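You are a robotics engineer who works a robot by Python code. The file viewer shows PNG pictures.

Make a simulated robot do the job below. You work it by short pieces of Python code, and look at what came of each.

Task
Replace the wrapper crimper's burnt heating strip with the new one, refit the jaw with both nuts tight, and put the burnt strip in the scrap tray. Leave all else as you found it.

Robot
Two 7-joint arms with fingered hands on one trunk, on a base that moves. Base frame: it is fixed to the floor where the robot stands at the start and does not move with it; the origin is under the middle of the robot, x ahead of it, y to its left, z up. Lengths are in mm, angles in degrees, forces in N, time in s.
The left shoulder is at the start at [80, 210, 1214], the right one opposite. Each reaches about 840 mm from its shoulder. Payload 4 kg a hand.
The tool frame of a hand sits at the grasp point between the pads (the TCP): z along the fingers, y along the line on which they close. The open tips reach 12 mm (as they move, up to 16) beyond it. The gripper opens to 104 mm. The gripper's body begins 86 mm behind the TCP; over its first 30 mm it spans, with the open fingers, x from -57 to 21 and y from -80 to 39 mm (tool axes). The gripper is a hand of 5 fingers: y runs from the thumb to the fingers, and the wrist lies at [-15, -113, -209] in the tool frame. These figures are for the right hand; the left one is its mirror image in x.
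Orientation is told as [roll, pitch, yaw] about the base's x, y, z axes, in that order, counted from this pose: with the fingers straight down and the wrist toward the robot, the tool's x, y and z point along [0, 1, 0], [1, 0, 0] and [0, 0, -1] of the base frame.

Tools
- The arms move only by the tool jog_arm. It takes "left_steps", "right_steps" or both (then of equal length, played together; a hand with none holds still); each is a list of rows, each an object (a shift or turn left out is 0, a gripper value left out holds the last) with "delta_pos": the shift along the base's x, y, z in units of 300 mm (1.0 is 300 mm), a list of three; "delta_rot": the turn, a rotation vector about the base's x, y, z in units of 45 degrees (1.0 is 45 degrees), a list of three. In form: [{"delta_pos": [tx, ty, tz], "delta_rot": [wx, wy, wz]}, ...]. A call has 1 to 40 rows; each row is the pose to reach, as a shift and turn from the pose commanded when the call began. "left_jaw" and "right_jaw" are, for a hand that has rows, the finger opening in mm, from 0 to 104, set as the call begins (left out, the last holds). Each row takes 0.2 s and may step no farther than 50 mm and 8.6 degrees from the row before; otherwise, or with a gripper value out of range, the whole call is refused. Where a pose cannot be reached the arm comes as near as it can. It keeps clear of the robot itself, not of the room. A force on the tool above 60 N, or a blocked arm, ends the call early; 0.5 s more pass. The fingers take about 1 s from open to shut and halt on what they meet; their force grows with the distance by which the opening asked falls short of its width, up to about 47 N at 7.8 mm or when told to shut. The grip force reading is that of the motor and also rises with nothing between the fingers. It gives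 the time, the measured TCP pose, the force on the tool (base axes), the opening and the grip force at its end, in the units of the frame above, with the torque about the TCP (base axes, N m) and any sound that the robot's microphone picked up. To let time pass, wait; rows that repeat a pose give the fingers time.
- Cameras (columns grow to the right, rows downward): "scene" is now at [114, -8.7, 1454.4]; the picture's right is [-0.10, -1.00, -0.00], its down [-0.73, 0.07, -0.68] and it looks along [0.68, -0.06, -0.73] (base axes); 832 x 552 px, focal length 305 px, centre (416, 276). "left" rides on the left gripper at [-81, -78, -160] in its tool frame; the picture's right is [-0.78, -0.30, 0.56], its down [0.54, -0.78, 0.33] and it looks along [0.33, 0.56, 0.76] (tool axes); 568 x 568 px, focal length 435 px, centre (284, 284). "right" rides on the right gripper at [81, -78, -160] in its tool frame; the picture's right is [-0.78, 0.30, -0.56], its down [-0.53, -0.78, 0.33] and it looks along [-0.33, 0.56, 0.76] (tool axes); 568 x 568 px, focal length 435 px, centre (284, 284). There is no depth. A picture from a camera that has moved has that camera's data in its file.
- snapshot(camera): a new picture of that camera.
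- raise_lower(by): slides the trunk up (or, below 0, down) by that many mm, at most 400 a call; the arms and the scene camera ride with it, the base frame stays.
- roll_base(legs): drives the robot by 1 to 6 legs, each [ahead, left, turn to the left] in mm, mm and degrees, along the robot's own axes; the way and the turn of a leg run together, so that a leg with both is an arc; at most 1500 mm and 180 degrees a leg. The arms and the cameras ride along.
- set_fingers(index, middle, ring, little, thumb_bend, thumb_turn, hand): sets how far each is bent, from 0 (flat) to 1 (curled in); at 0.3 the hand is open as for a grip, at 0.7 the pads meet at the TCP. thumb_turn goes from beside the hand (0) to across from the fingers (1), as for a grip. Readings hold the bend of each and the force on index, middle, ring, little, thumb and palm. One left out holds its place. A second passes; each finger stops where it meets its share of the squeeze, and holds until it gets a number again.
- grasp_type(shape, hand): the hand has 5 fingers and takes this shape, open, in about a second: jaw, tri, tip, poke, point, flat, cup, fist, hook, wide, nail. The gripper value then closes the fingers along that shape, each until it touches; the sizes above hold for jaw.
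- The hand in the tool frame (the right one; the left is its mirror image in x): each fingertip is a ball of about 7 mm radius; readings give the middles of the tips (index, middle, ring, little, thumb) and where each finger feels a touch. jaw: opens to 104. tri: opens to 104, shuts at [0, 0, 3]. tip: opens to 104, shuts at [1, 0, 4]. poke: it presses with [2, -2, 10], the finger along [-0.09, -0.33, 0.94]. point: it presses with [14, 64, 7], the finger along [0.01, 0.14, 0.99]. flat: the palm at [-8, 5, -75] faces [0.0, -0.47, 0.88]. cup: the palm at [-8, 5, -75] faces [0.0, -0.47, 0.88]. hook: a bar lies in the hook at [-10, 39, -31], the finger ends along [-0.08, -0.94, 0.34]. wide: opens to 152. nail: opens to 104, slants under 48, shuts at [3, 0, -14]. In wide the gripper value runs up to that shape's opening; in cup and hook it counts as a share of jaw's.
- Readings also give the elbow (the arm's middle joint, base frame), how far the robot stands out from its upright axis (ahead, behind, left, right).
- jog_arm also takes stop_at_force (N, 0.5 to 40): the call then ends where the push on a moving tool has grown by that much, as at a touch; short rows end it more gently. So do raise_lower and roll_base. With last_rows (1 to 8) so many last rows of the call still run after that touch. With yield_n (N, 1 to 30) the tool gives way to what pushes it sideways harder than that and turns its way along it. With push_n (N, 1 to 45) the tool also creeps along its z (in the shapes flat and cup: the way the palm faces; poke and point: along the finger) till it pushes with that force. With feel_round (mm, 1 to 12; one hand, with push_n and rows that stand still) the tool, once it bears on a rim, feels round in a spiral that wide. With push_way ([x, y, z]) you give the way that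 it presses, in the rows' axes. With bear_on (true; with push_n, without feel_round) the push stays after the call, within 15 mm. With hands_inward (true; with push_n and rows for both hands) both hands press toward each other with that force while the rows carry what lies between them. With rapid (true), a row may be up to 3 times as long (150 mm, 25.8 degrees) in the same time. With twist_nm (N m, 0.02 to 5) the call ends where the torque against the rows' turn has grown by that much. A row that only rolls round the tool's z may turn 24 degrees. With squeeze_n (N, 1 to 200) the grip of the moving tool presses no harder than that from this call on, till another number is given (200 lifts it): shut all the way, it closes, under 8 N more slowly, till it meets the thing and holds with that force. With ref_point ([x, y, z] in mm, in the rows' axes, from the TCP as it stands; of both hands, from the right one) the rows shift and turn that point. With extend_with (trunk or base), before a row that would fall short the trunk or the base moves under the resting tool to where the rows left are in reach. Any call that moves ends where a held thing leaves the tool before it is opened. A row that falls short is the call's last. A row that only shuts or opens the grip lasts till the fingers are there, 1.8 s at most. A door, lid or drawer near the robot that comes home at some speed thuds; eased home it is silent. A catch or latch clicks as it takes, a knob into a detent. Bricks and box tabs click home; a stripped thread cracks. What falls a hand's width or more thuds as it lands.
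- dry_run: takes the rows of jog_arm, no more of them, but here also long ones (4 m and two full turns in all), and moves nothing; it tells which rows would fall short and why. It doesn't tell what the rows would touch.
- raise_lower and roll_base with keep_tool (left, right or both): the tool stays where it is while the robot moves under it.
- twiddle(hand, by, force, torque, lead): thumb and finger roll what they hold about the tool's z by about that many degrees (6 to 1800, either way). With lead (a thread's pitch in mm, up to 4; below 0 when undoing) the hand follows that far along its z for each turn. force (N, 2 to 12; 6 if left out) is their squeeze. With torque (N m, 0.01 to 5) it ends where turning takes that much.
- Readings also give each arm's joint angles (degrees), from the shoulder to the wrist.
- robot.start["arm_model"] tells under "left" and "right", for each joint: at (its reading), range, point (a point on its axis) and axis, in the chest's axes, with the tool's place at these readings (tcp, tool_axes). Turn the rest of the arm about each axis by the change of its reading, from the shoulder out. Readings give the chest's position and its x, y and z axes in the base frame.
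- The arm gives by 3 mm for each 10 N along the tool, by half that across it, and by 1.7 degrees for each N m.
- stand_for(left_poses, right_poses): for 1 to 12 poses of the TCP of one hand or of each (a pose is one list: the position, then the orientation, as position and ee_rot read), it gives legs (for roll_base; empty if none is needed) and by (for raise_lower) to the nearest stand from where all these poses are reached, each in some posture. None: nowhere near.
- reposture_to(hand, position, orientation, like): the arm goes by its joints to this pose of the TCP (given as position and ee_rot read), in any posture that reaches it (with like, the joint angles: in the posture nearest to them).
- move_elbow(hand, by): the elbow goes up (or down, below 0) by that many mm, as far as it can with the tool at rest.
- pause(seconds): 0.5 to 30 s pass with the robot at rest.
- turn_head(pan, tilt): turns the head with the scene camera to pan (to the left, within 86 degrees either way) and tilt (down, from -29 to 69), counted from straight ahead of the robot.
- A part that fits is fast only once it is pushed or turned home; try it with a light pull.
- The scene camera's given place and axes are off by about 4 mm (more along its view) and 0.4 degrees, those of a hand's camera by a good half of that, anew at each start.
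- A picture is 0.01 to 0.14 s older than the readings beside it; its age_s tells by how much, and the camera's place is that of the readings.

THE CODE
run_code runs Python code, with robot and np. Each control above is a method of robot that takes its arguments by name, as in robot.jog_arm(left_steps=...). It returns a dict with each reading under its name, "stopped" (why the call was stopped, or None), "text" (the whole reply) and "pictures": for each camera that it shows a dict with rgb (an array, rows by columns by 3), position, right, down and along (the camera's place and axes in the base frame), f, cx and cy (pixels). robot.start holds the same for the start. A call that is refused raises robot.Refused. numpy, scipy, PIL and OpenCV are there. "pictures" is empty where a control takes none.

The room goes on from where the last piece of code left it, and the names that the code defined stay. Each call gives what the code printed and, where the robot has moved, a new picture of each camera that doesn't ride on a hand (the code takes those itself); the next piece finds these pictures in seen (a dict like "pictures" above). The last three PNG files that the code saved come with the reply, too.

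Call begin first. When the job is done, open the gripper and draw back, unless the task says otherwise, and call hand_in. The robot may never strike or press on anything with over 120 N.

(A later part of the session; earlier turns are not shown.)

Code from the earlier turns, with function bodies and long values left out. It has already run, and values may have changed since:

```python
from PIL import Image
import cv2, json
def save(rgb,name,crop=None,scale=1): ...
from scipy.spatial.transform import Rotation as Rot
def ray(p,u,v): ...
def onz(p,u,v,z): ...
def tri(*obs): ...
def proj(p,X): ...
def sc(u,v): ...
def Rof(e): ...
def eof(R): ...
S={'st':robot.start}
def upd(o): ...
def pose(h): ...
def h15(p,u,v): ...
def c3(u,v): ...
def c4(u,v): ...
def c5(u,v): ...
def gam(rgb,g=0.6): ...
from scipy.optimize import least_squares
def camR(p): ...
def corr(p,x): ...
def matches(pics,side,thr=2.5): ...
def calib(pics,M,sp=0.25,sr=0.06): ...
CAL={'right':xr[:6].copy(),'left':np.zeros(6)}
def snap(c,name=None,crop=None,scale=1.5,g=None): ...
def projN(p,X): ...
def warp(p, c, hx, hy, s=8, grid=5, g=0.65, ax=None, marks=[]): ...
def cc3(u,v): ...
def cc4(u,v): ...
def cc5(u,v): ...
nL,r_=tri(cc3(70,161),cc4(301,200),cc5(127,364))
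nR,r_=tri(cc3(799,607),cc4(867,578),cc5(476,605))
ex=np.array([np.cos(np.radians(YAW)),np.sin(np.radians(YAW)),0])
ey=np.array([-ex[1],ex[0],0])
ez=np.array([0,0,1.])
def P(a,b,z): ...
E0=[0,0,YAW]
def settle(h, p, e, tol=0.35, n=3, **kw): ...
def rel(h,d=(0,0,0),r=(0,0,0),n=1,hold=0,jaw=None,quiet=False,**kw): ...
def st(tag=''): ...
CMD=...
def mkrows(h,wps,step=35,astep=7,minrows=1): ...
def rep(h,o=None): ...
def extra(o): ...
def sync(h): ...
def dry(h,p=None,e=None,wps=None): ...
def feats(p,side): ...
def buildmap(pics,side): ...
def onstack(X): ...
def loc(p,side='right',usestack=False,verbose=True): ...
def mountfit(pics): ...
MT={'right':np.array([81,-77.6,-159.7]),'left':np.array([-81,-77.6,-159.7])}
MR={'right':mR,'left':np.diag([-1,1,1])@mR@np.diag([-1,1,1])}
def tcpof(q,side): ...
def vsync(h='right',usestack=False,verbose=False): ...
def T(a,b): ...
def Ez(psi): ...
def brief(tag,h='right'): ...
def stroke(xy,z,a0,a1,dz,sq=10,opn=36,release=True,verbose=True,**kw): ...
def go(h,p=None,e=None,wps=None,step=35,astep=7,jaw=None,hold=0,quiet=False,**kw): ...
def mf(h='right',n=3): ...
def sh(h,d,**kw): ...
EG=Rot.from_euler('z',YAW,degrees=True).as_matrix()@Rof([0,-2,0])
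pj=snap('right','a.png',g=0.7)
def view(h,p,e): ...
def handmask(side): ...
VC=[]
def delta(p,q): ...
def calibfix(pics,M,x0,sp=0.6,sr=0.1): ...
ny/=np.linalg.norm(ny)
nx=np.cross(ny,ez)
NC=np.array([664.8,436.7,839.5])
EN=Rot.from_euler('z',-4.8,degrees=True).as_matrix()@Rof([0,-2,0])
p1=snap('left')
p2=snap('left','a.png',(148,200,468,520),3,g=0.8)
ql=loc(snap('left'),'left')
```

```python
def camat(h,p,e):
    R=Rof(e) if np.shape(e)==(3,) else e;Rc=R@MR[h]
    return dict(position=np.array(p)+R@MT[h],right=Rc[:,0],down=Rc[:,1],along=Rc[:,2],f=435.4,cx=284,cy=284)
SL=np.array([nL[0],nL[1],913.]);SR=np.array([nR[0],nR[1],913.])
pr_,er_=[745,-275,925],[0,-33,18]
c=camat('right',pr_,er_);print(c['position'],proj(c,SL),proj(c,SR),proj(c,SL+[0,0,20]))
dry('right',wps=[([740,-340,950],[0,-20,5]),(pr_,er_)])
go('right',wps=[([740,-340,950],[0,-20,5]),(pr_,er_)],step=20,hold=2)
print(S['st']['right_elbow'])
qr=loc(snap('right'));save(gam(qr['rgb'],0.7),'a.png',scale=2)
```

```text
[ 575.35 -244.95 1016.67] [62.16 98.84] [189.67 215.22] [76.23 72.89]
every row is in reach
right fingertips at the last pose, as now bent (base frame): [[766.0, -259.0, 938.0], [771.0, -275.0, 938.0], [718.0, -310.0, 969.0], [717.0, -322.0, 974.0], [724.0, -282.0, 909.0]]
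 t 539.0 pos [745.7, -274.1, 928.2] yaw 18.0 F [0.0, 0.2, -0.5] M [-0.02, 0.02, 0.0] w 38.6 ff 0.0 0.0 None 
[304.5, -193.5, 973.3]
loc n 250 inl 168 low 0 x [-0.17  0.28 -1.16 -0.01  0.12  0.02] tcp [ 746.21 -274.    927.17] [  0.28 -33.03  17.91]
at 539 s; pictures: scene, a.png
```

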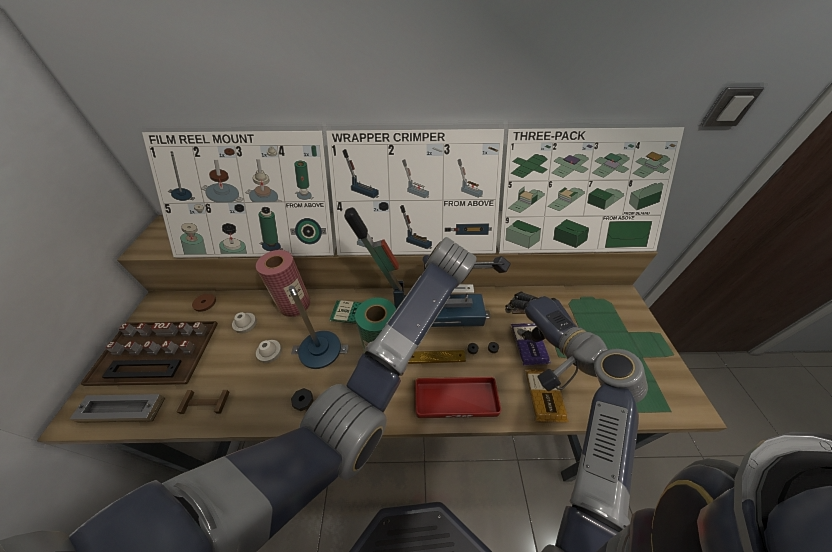

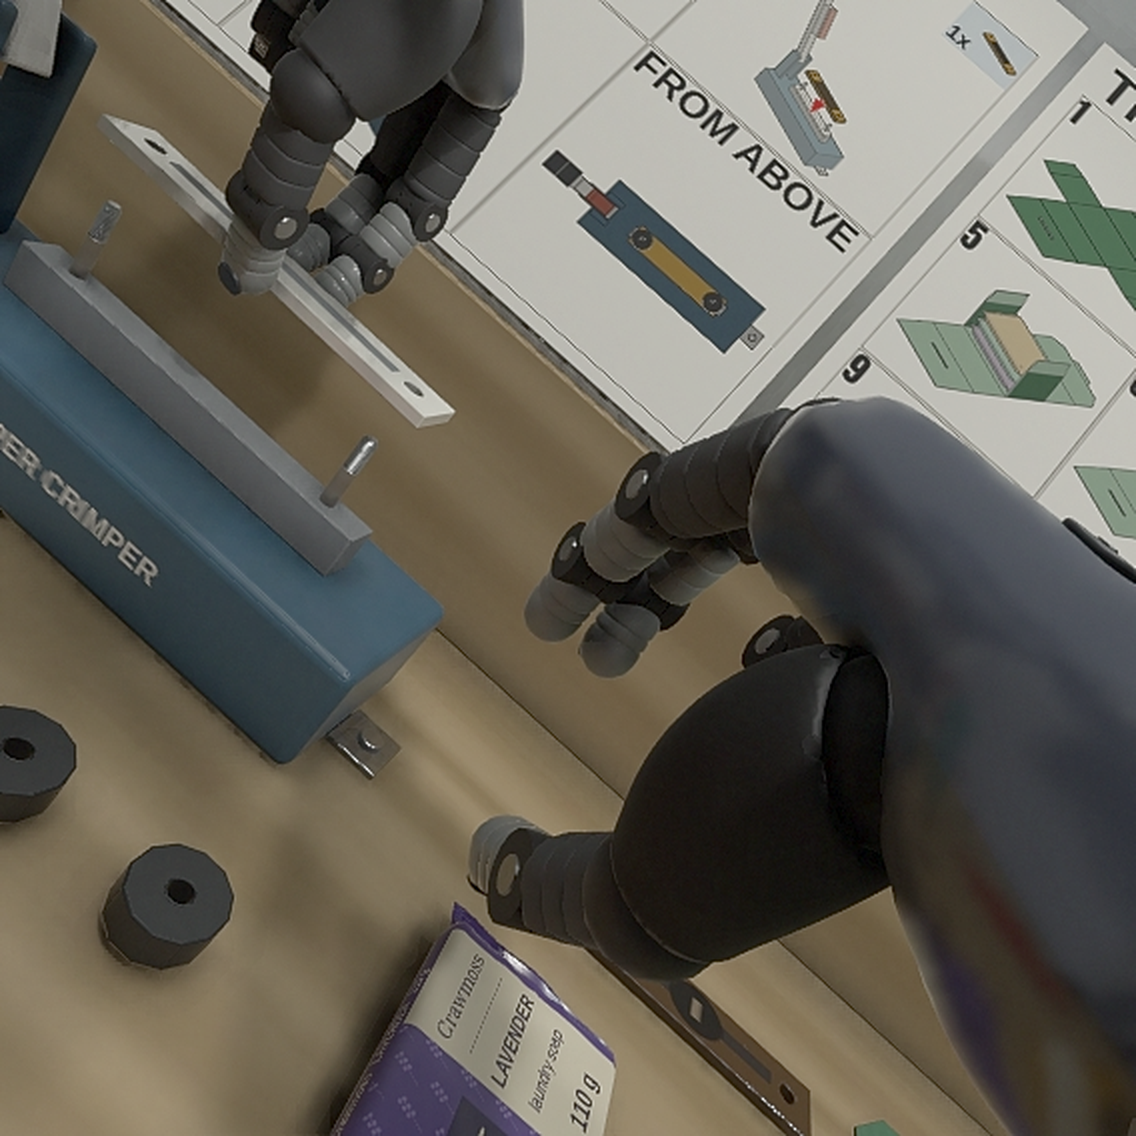

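```python
from scipy.ndimage import map_coordinates,gaussian_filter
RC=np.array([ex,ey,ez]).T   # crimper axes
def seg(a,b,n=14): 
    a=np.array(a,float);b=np.array(b,float);t=np.linspace(0,1,n)[:,None];d=(b-a)/np.linalg.norm(b-a)
    return [(a+(b-a)*k,d) for k in t]
def circ(c,r,n=16,rng=(0,360)):
    return [(np.array([c[0]+r*np.cos(t),c[1]+r*np.sin(t),c[2]]),np.array([-np.sin(t),np.cos(t),0])) for t in np.radians(np.linspace(*rng,n,endpoint=False))]
def world(x,L):
    R=RC@Rot.from_rotvec(np.radians(x[3:])).as_matrix();return P(x[0],x[1],x[2])+np.asarray(L)@R.T
def fitedges(x,views,iters=(4,2.5,1.5,1.5),prior=None):
    G=[gaussian_filter(np.asarray(p['rgb'],float)**0.7,(0.5,0.5,0)) for p,_ in views]
    for rng in iters:
        obs=[]
        for (p,E),g in zip(views,G):
            L=np.array([e[0] for e in E]);D=np.array([e[1] for e in E])
            u=projN(p,world(x,L));t=projN(p,world(x,L+0.1*D))-u;t/=np.linalg.norm(t,axis=1)[:,None];n=np.c_[-t[:,1],t[:,0]]
            s=np.arange(-rng-0.5,rng+0.51,0.1)
            prof=0
            for off in (-1,0,1):
                pts=u[:,None]+s[None,:,None]*n[:,None]+off*0.7*t[:,None]-0.5
                prof=prof+np.stack([map_coordinates(g[...,c],[pts[...,1],pts[...,0]],order=3,mode='nearest') for c in range(3)],-1)
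            gr=np.linalg.norm(prof[:,10:]-prof[:,:-10],axis=2);k=gr.argmax(1);ok=(k>0)&(k<gr.shape[1]-1)&(gr.max(1)>3)
            obs.append((p,L[ok],(u+n*s[5:-5][k][:,None])[ok],n[ok]))
        def res(y):
            r=np.concatenate([np.sum((projN(p,world(y,L))-U)*N,1) for p,L,U,N in obs])
            return r if prior is None else np.r_[r,0.3*(y-prior[0])/prior[1]]
        sol=least_squares(res,x,loss='soft_l1',f_scale=0.3);x=sol.x
    return x,np.median(abs(sol.fun)),len(sol.fun)
def overlay(p,x,E,crop,s=4,extra=[],g=0.7):
    im=np.array(Image.fromarray(gam(p['rgb'],g)).crop(crop).resize(((crop[2]-crop[0])*s,(crop[3]-crop[1])*s),Image.LANCZOS))
    for u in projN(p,world(x,np.array([e[0] for e in E]))): cv2.circle(im,(int((u[0]-crop[0])*s),int((u[1]-crop[1])*s)),1,(255,0,0),-1)
    for X in extra:
        u=proj(p,X);cv2.circle(im,(int((u[0]-crop[0])*s),int((u[1]-crop[1])*s)),1,(0,255,0),-1)
    return im
def studpts(): return [S_+[2.15*np.cos(t),2.15*np.sin(t),0] for S_ in (SL,SR) for t in np.linspace(0,6.283,12,endpoint=False)]+[np.array([S_[0]+3*np.cos(t),S_[1]+3*np.sin(t),884.5]) for S_ in (SL,SR) for t in np.linspace(0,6.283,12,endpoint=False)]
EL_=seg((12,-67,0),(12,-24,0))+seg((3,-47,0),(3,18,0))+seg((-3,-47,0),(-3,18,0))+seg((-10,-70,0),(10,-70,0),8)+seg((-2,-50,0),(2,-50,0),3)+seg((-12,-67,-4),(-12,-12,-4))+circ((0,-58,0),3.65)
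ER_=seg((-12,-67,-4),(-12,-18,-4))+seg((-12,28,-4),(-12,67,-4))+seg((12,-67,0),(12,-30,0),10)+seg((12,40,0),(12,67,0),8)+seg((-10,70,0),(10,70,0),5)+seg((-10,-70,-4),(10,-70,-4),5)+seg((-12,70,-1),(-12,70,-3),2)+circ((0,-58,0),3.65,8)+circ((0,58,0),3.65,8)
pts=[(ql,148+799/3,200+312/3,(0,-58,0)),(ql,148+839/3,200+197/3,(12,-70,0)),(ql,148+345/3,200+563/3,None),(qr,413/2,389/2,(0,-58,0)),(qr,155/2,145/2,(0,58,0)),(qr,455/2,412/2,(12,-70,0)),(qr,416/2,428/2,(-12,-70,-4)),(qr,97/2,125/2,(-12,70,-4))]
pts=[t for t in pts if t[3] is not None]
x0=least_squares(lambda x:np.concatenate([proj(p,world(x,np.array(L)))-[u,v] for p,u,v,L in pts]),np.array([0,0,934.,0,0,0])).x;print(x0)
xs,m,n=fitedges(x0,[(ql,EL_),(qr,ER_)],iters=(2,1.5,1.5));print(xs,m,n)
def holes(x,t=4):
    return [np.r_[(world(x,np.array([0,b,-t]))-S_)@RC] for b,S_ in ((58,SL),(-58,SR))]
print('hole bottoms rel stud tops (a,b,z) L,R',holes(xs))
save(overlay(ql,xs,EL_,(240,240,490,420),5,studpts()),'a.png');save(overlay(qr,xs,ER_,(10,40,260,290),5,studpts()),'b.png')
```

```text
[  1.89  -0.98 935.08   1.1   -2.69  -1.31]
[  1.82  -1.   934.95   0.84  -2.23  -1.28] 0.18796377178677778 156
hole bottoms rel stud tops (a,b,z) L,R [array([ 3.25, -0.84, 18.84]), array([ 0.7 , -1.05, 17.08])]
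at 539 s; pictures: a.png, b.png
```

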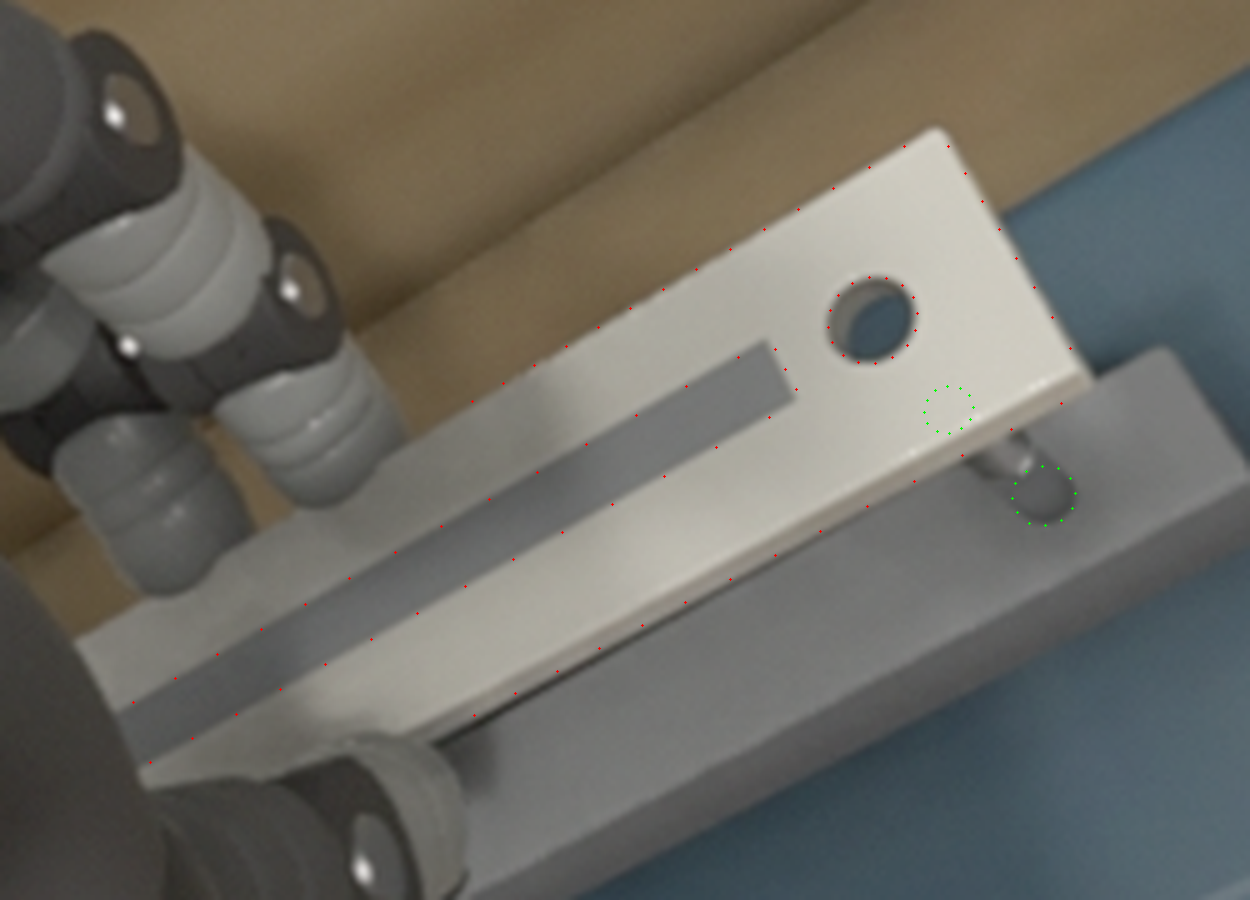

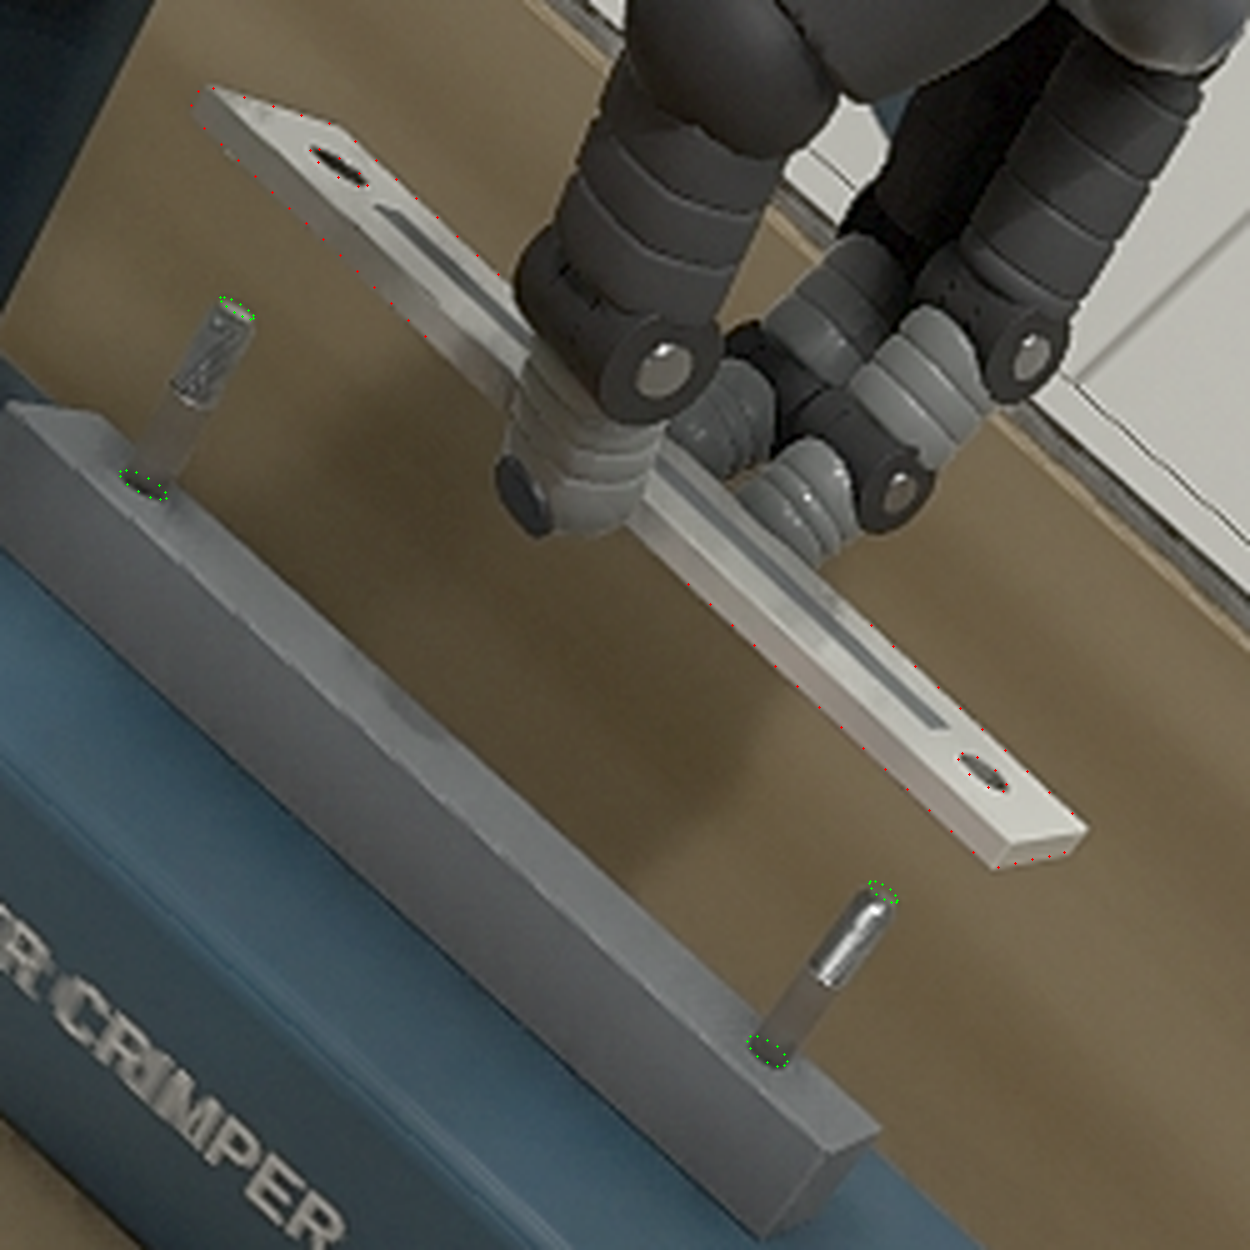

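```python
def correct(h,x,xt,gain=1.0,**kw):
    # move hand so that the part goes from pose x to pose xt
    xt=x+gain*(np.array(xt,float)-x)
    R1=RC@Rot.from_rotvec(np.radians(x[3:])).as_matrix();R2=RC@Rot.from_rotvec(np.radians(xt[3:])).as_matrix();dR=R2@R1.T
    p,R=CMD[h];c1=P(*x[:3]);c2=P(*xt[:3])
    go(h,c2+dR@(p-c1),dR@R,**kw);return xt
def meas(x,EL=None,ER=None,t=4,save_=True,it=(4,2.5,1.5,1.5)):
    global ql,qr
    ql=loc(snap('left'),'left',verbose=False);qr=loc(snap('right'),verbose=False)
    x,m,n=fitedges(np.array(x,float),[(ql,EL or EL_),(qr,ER or ER_)],iters=it);print('x',x,'res',round(m,2),n,'holes',holes(x,t))
    if save_: save(overlay(ql,x,EL or EL_,(240,240,490,420),5,studpts()),'a.png');save(overlay(qr,x,ER or ER_,(10,40,260,290),4,studpts()),'b.png')
    return x
xs=correct('left',xs,[0,0,921,0,0,0],step=4,hold=2)
xs=meas(xs)
```

```text
t 541.2 pos [850.4, -123.2, 922.3] yaw -2.7 F [-0.8, -0.3, -1.4] M [0.0, 0.0, -0.04] w 17.3 ff 6.1 9.1 [[-9.6, 9.3, 3.6], [7.3, 9.6, 2.9], None, None, [-1.9, -14.1, 3.1]] 
x [ -2.08   0.15 920.74   0.72   0.03   0.64] res 0.16 157 holes [array([-2.73,  0.31,  4.47]), array([-1.43,  0.08,  3.02])]
at 541 s; pictures: scene, a.png, b.png
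```

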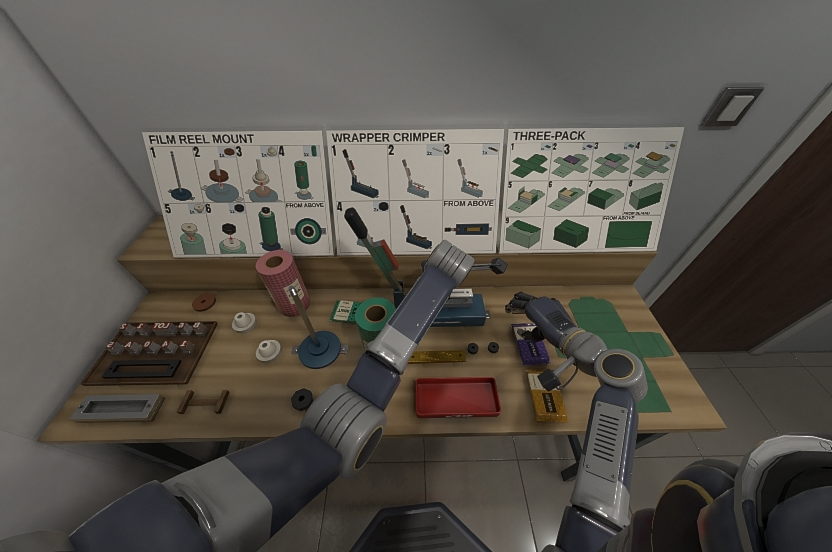

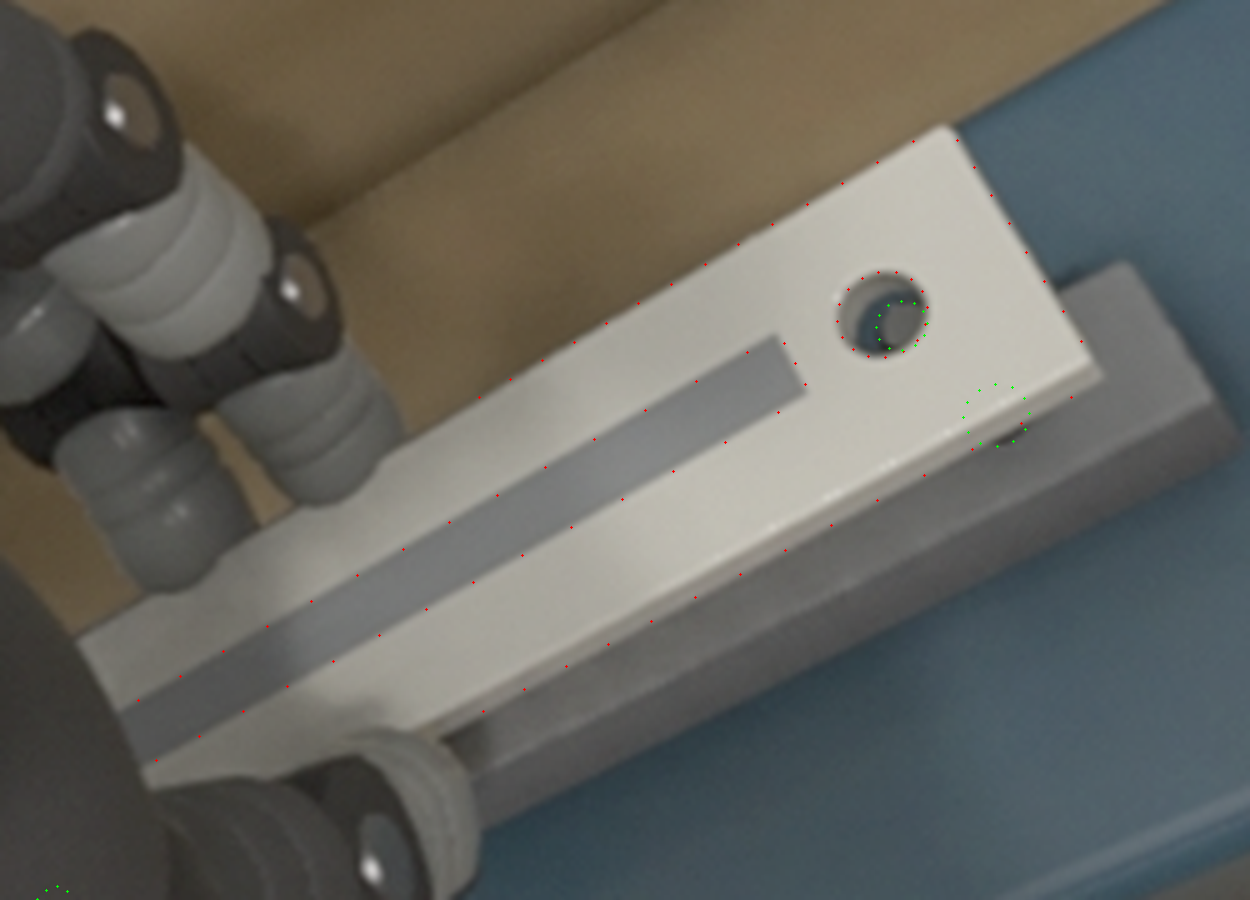

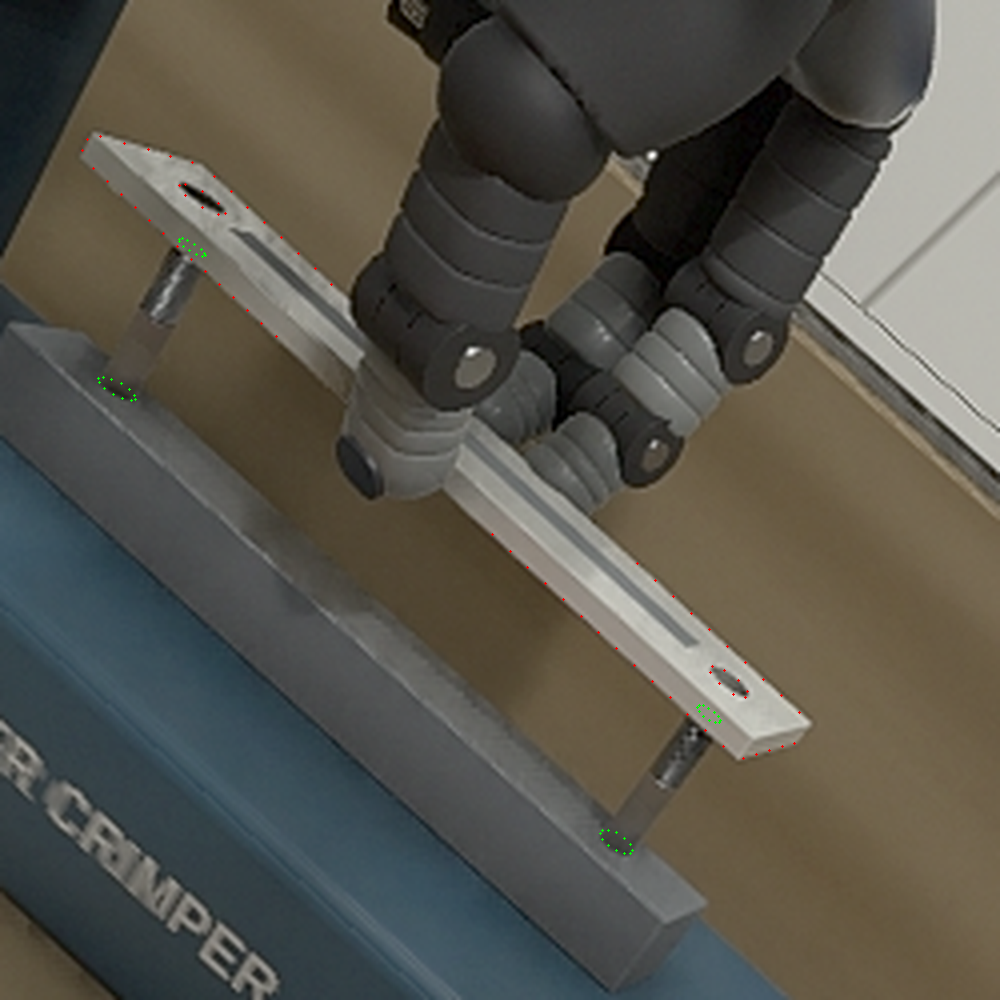

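```python
for k in range(6):
    H=holes(xs);e=max(np.hypot(*h_[:2]) for h_ in H)
    if e<0.45 and max(h_[2] for h_ in H)<2.6: break
    xs=correct('left',xs,[0,0,918.5,0,0,0],gain=0.55,step=2,hold=3,quiet=True)
    xs=meas(xs)
brief('','left')
```

```text
x [ -1.2   -0.08 919.18   0.3    0.05   0.2 ] res 0.2 157 holes [array([-1.41,  0.06,  2.48]), array([-1.  , -0.19,  1.88])]
x [  0.13   0.07 919.26   0.3    0.02   0.21] res 0.2 156 holes [array([-0.09,  0.21,  2.56]), array([ 0.34, -0.03,  1.95])]
 t 543.0 pos [851.1, -123.4, 920.3] yaw -3.2 F [-0.1, -0.2, -1.2] M [0.03, -0.03, -0.02] w 17.3 ff 6.1 9.1 [[-9.6, 9.8, 3.9], [7.5, 10.1, 3.4], None, None, [-2.2, -14.3, 3.4]]
at 543 s; pictures: scene, a.png, b.png
```

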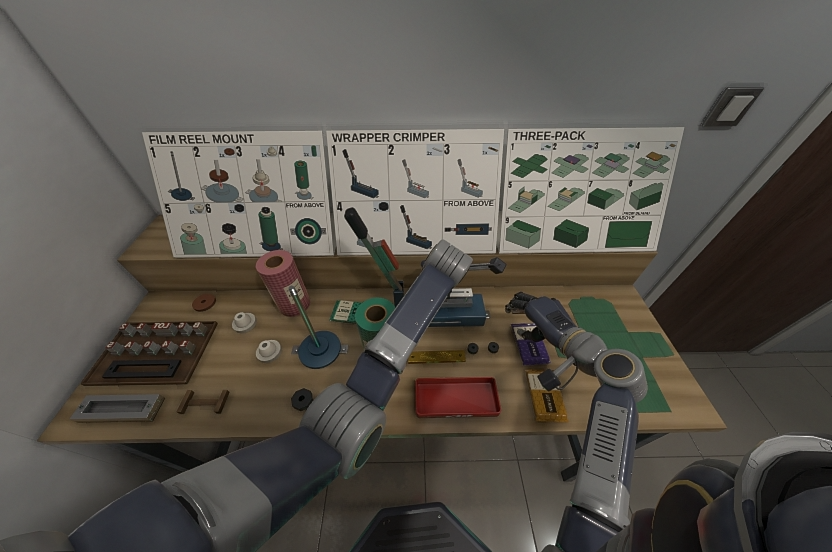

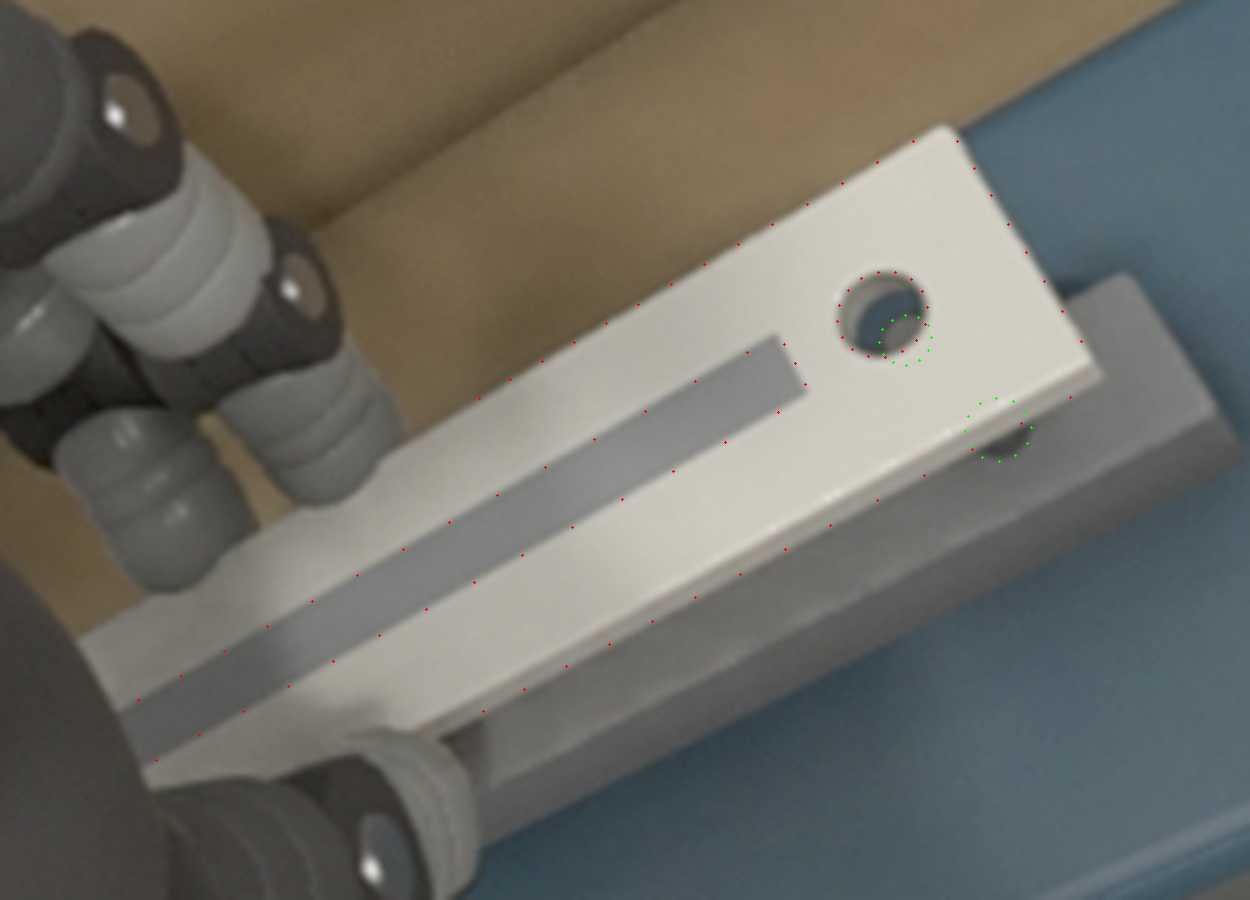

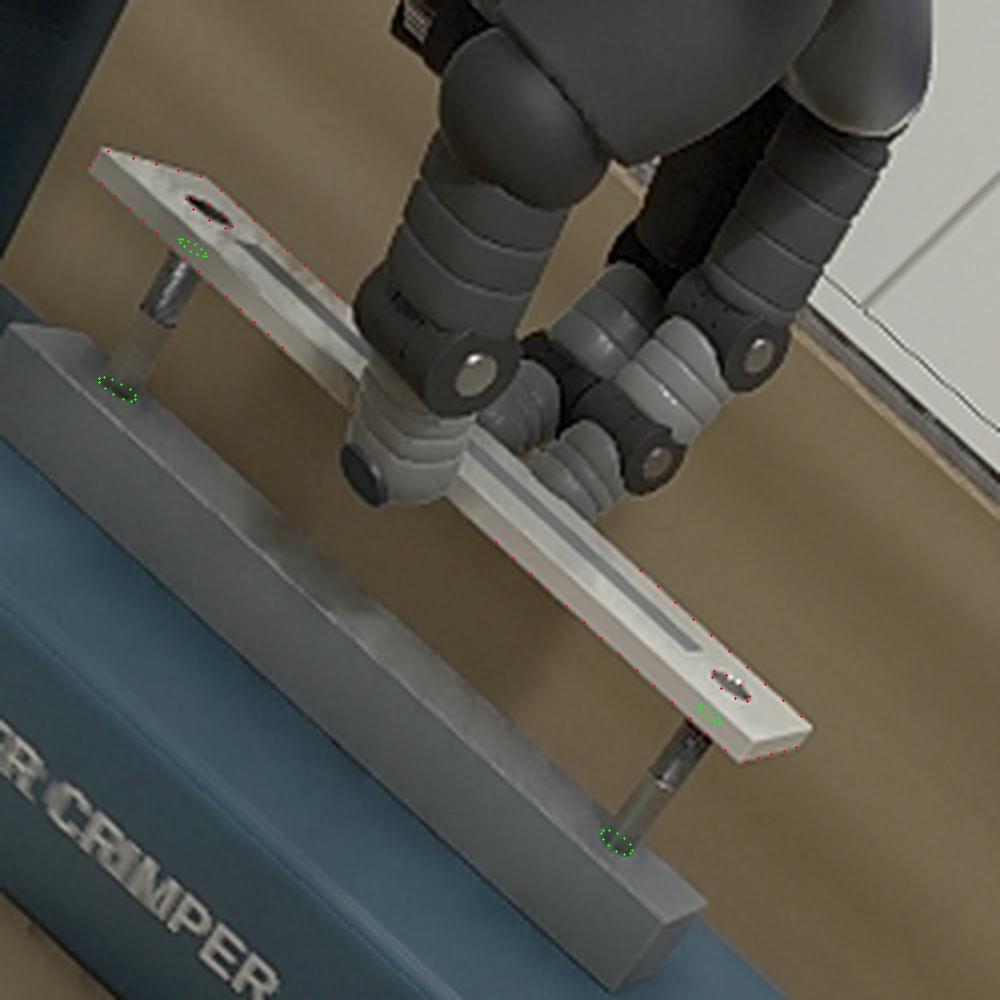

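```python
z0=CMD['left'][0][2]
sh('left',[0,0,-9],step=0.75,stop_at_force=2.5);print(mf('left'))
xs[2]+=CMD['left'][0][2]-z0
xs=meas(xs)
```

```text
t 545.6 pos [852.1, -123.6, 911.5] yaw -3.2 F [-0.1, -0.2, 0.9] M [-0.02, -0.05, -0.01] w 17.0 ff 6.2 8.8 [[-9.0, 10.3, 3.5], [9.0, 10.2, 3.7], None, None, [-0.5, -14.6, 2.9]] 
[ 0.25  0.05 -0.44]
x [ -0.24   0.51 909.53  -1.47   0.7   -0.55] res 0.2 155 holes [array([ 0.25,  0.51, -8.96]), array([-0.84,  0.31, -5.97])]
at 547 s; pictures: scene, a.png, b.png
```

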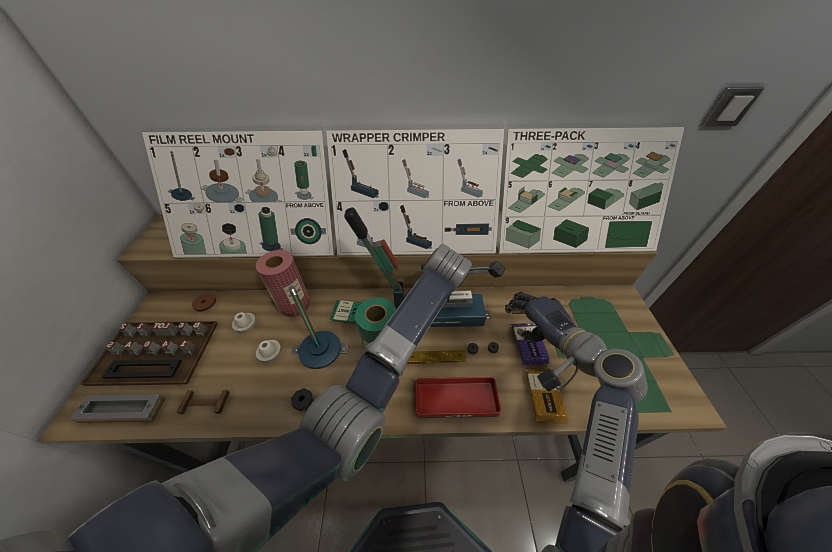

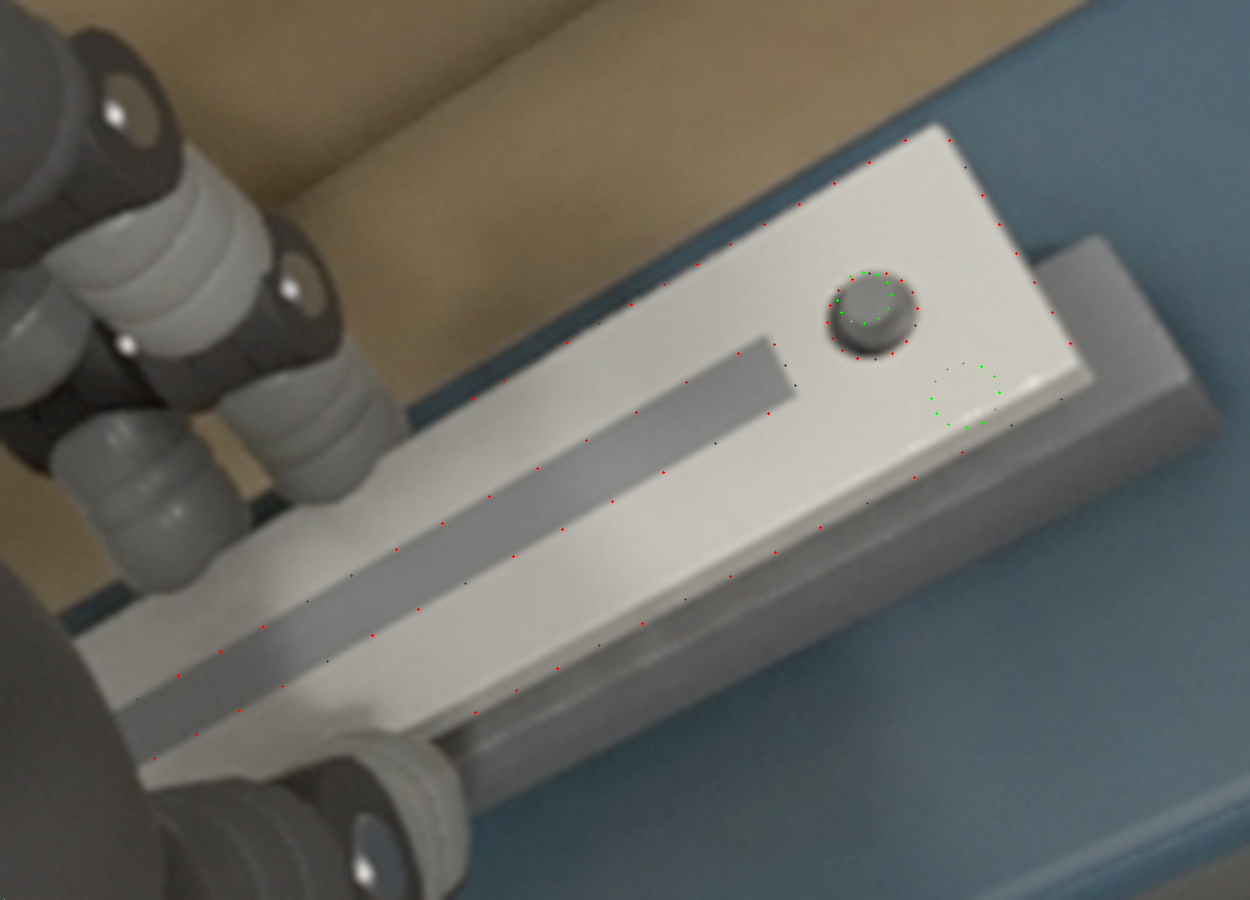

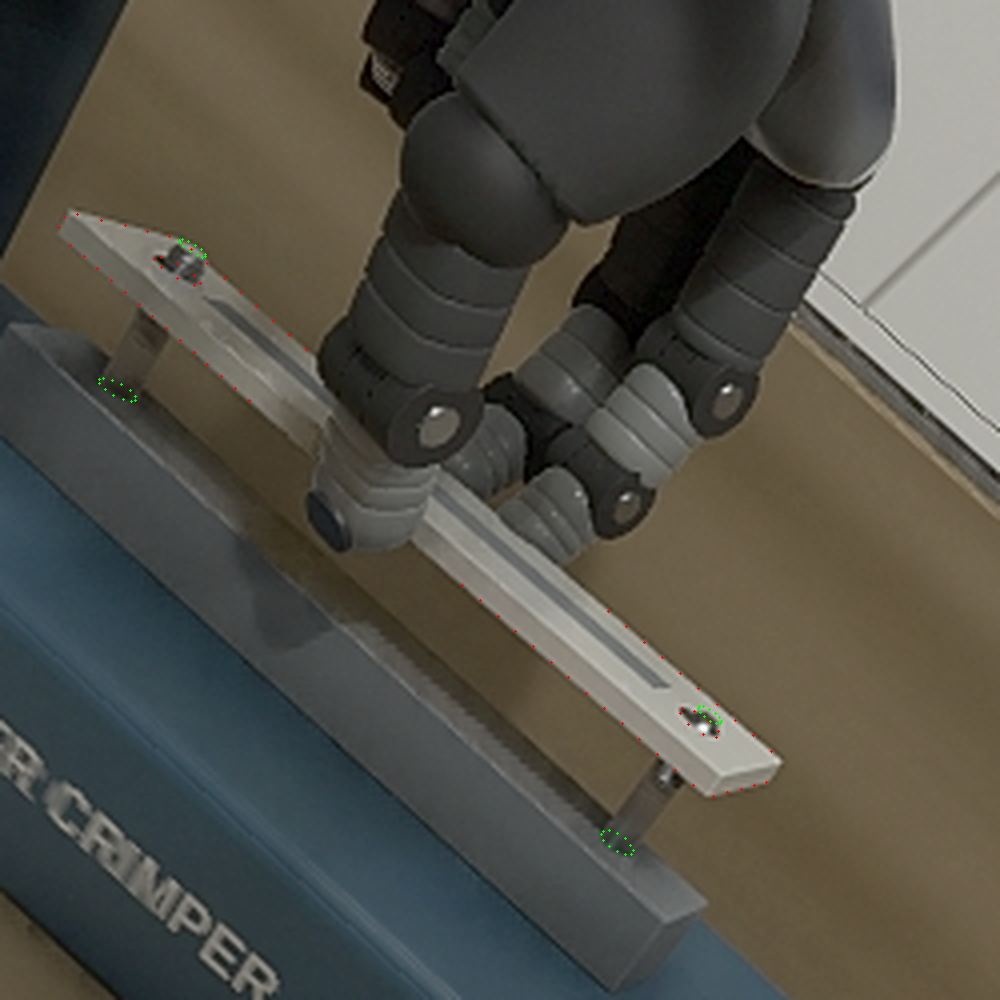

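```python
z0=CMD['left'][0][2]
sh('left',[0,-0.3,-24],step=1.0,stop_at_force=3);print(mf('left'))
xs[2]+=CMD['left'][0][2]-z0;xs[3]=0
xs=meas(xs)
```

```text
t 552.0 pos [852.8, -122.6, 890.8] yaw -3.2 F [-0.7, 0.0, 1.1] M [0.02, -0.06, -0.06] w 16.9 ff 6.0 9.6 [[-9.6, 10.5, 3.7], [9.4, 9.9, 3.9], None, None, [-0.6, -13.8, 3.0]] STOP stopped in row 25 (left hand): the force on the tool changed by as much as was asked; the commanded pose now lies on the row's line, as far along as the tool got
[0.19 0.26 0.53]
x [  0.81   0.32 888.86   0.01  -0.05  -0.32] res 0.2 151 holes [array([  1.14,   0.44, -28.13]), array([  0.5 ,   0.19, -28.15])]
at 553 s; pictures: scene, a.png, b.png
```

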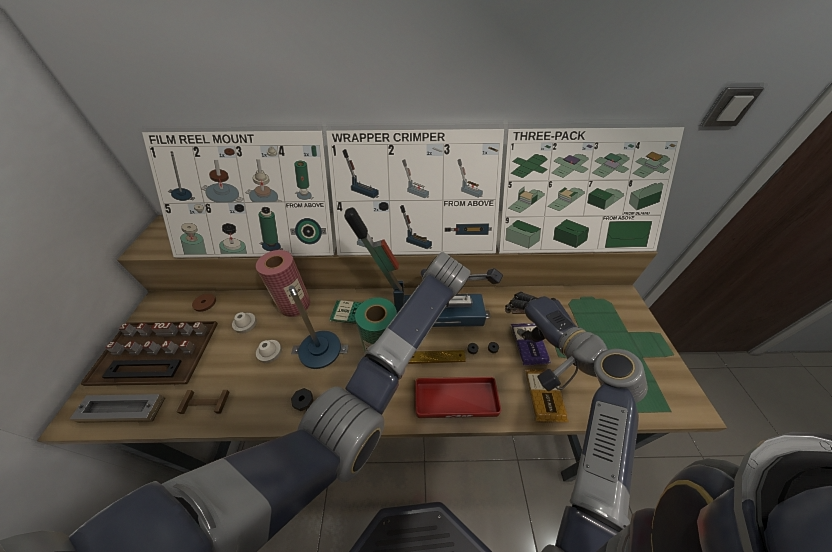

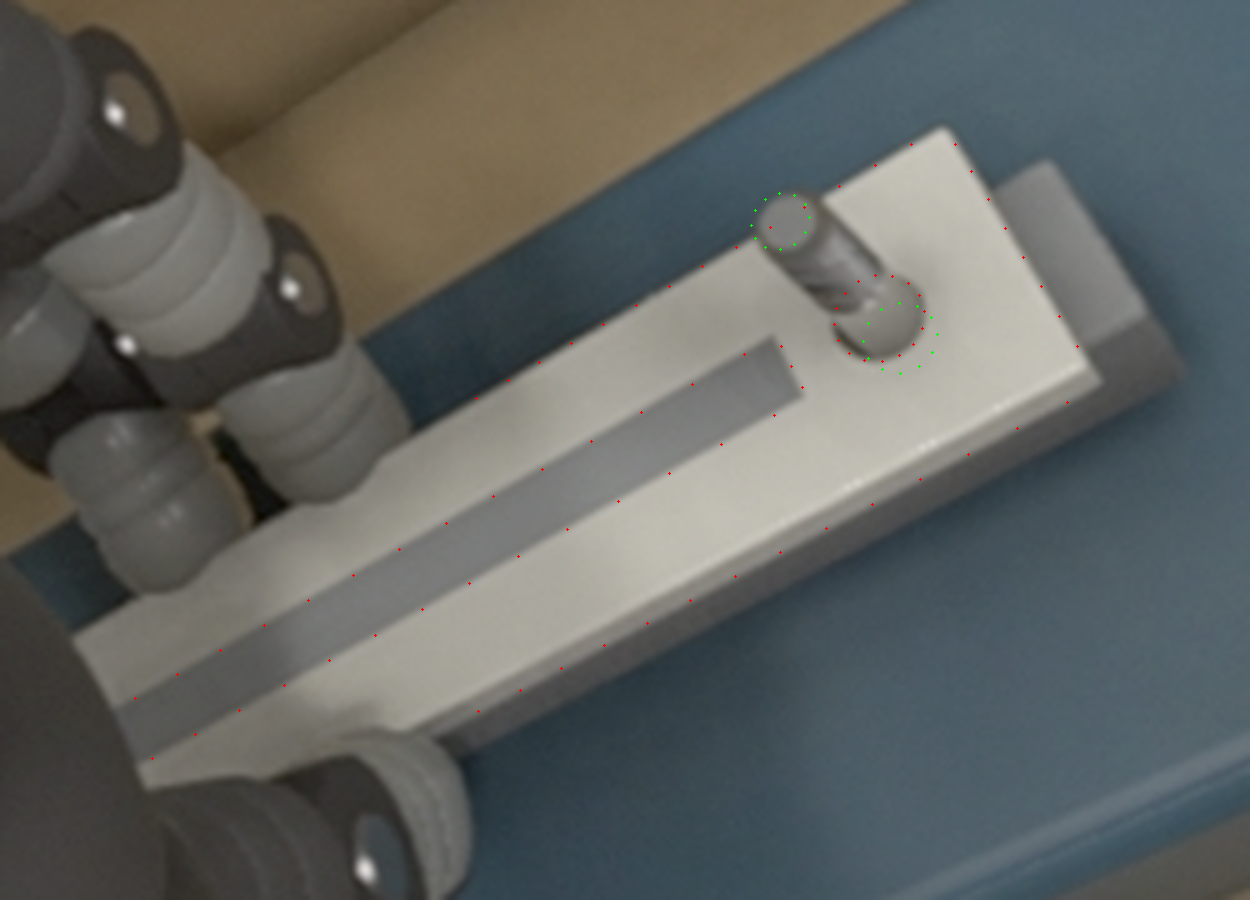

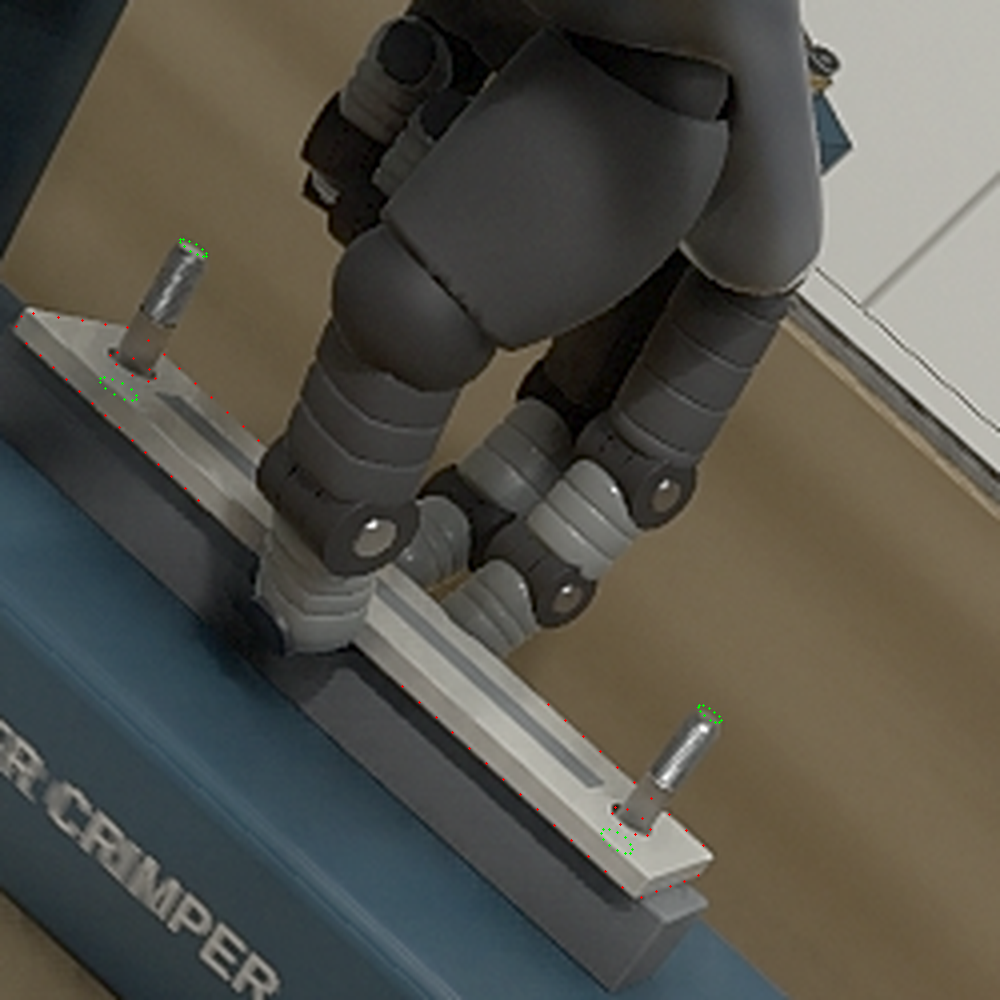

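```python
go('left',jaw=44,hold=3)
sh('left',[0,0,55],step=10)
go('right',[735,-330,935],er_,step=20)
go('left',wps=[([780,-110,945],EG),([725,-92,900],EG)],step=20,hold=2)
pjl=snap('left','a.png',g=0.7)
v0=loc(corr(VC[0],CAL['left']),'left',verbose=False);v2=loc(corr(VC[2],CAL['left']),'left',verbose=False)
jL,r_=tri((v0,335,521),(v2,1430-1136,551),(pj,185/1.5,495/1.5));print(jL,r_)
jR=onz(v0,490,450,jL[2]);print(jR,np.linalg.norm(jR-jL))
JC=(jL+jR)/2;jy=(jL-jR)/np.linalg.norm(jL-jR);jx=np.cross(jy,ez);jyaw=np.degrees(np.arctan2(jx[1],jx[0]));print(JC,jyaw)
save(np.vstack([warp(p,JC,22,80,8,ax=(jx,jy),g=0.7) for p in (pjl,pj,v0)]),'b.png')
```

```text
t 554.9 pos [851.5, -122.8, 887.9] yaw -3.2 F [-0.1, -0.3, 0.0] M [-0.03, -0.03, 0.0] w 42.7 ff 0.0 0.0 None 
 t 556.5 pos [851.2, -122.9, 944.7] yaw -3.2 F [0.3, -0.4, -0.2] M [0.01, 0.01, 0.0] w 42.7 ff 0.0 0.0 None 
 t 557.5 pos [732.1, -328.9, 938.4] yaw 18.0 F [0.0, -0.2, -0.7] M [-0.01, -0.01, 0.0] w 38.6 ff 0.1 0.0 None 
 t 559.6 pos [726.2, -92.9, 899.9] yaw -4.0 F [0.5, 0.6, 0.1] M [0.0, 0.03, -0.01] w 42.8 ff 0.0 0.0 None 
[729.84 -32.32 830.17] [0.49 0.71 0.7 ]
[ 722.64 -148.05  830.17] 115.95063380895446
[726.24 -90.18 830.17] -3.5584018142573286
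at 560 s; pictures: scene, a.png, b.png
```

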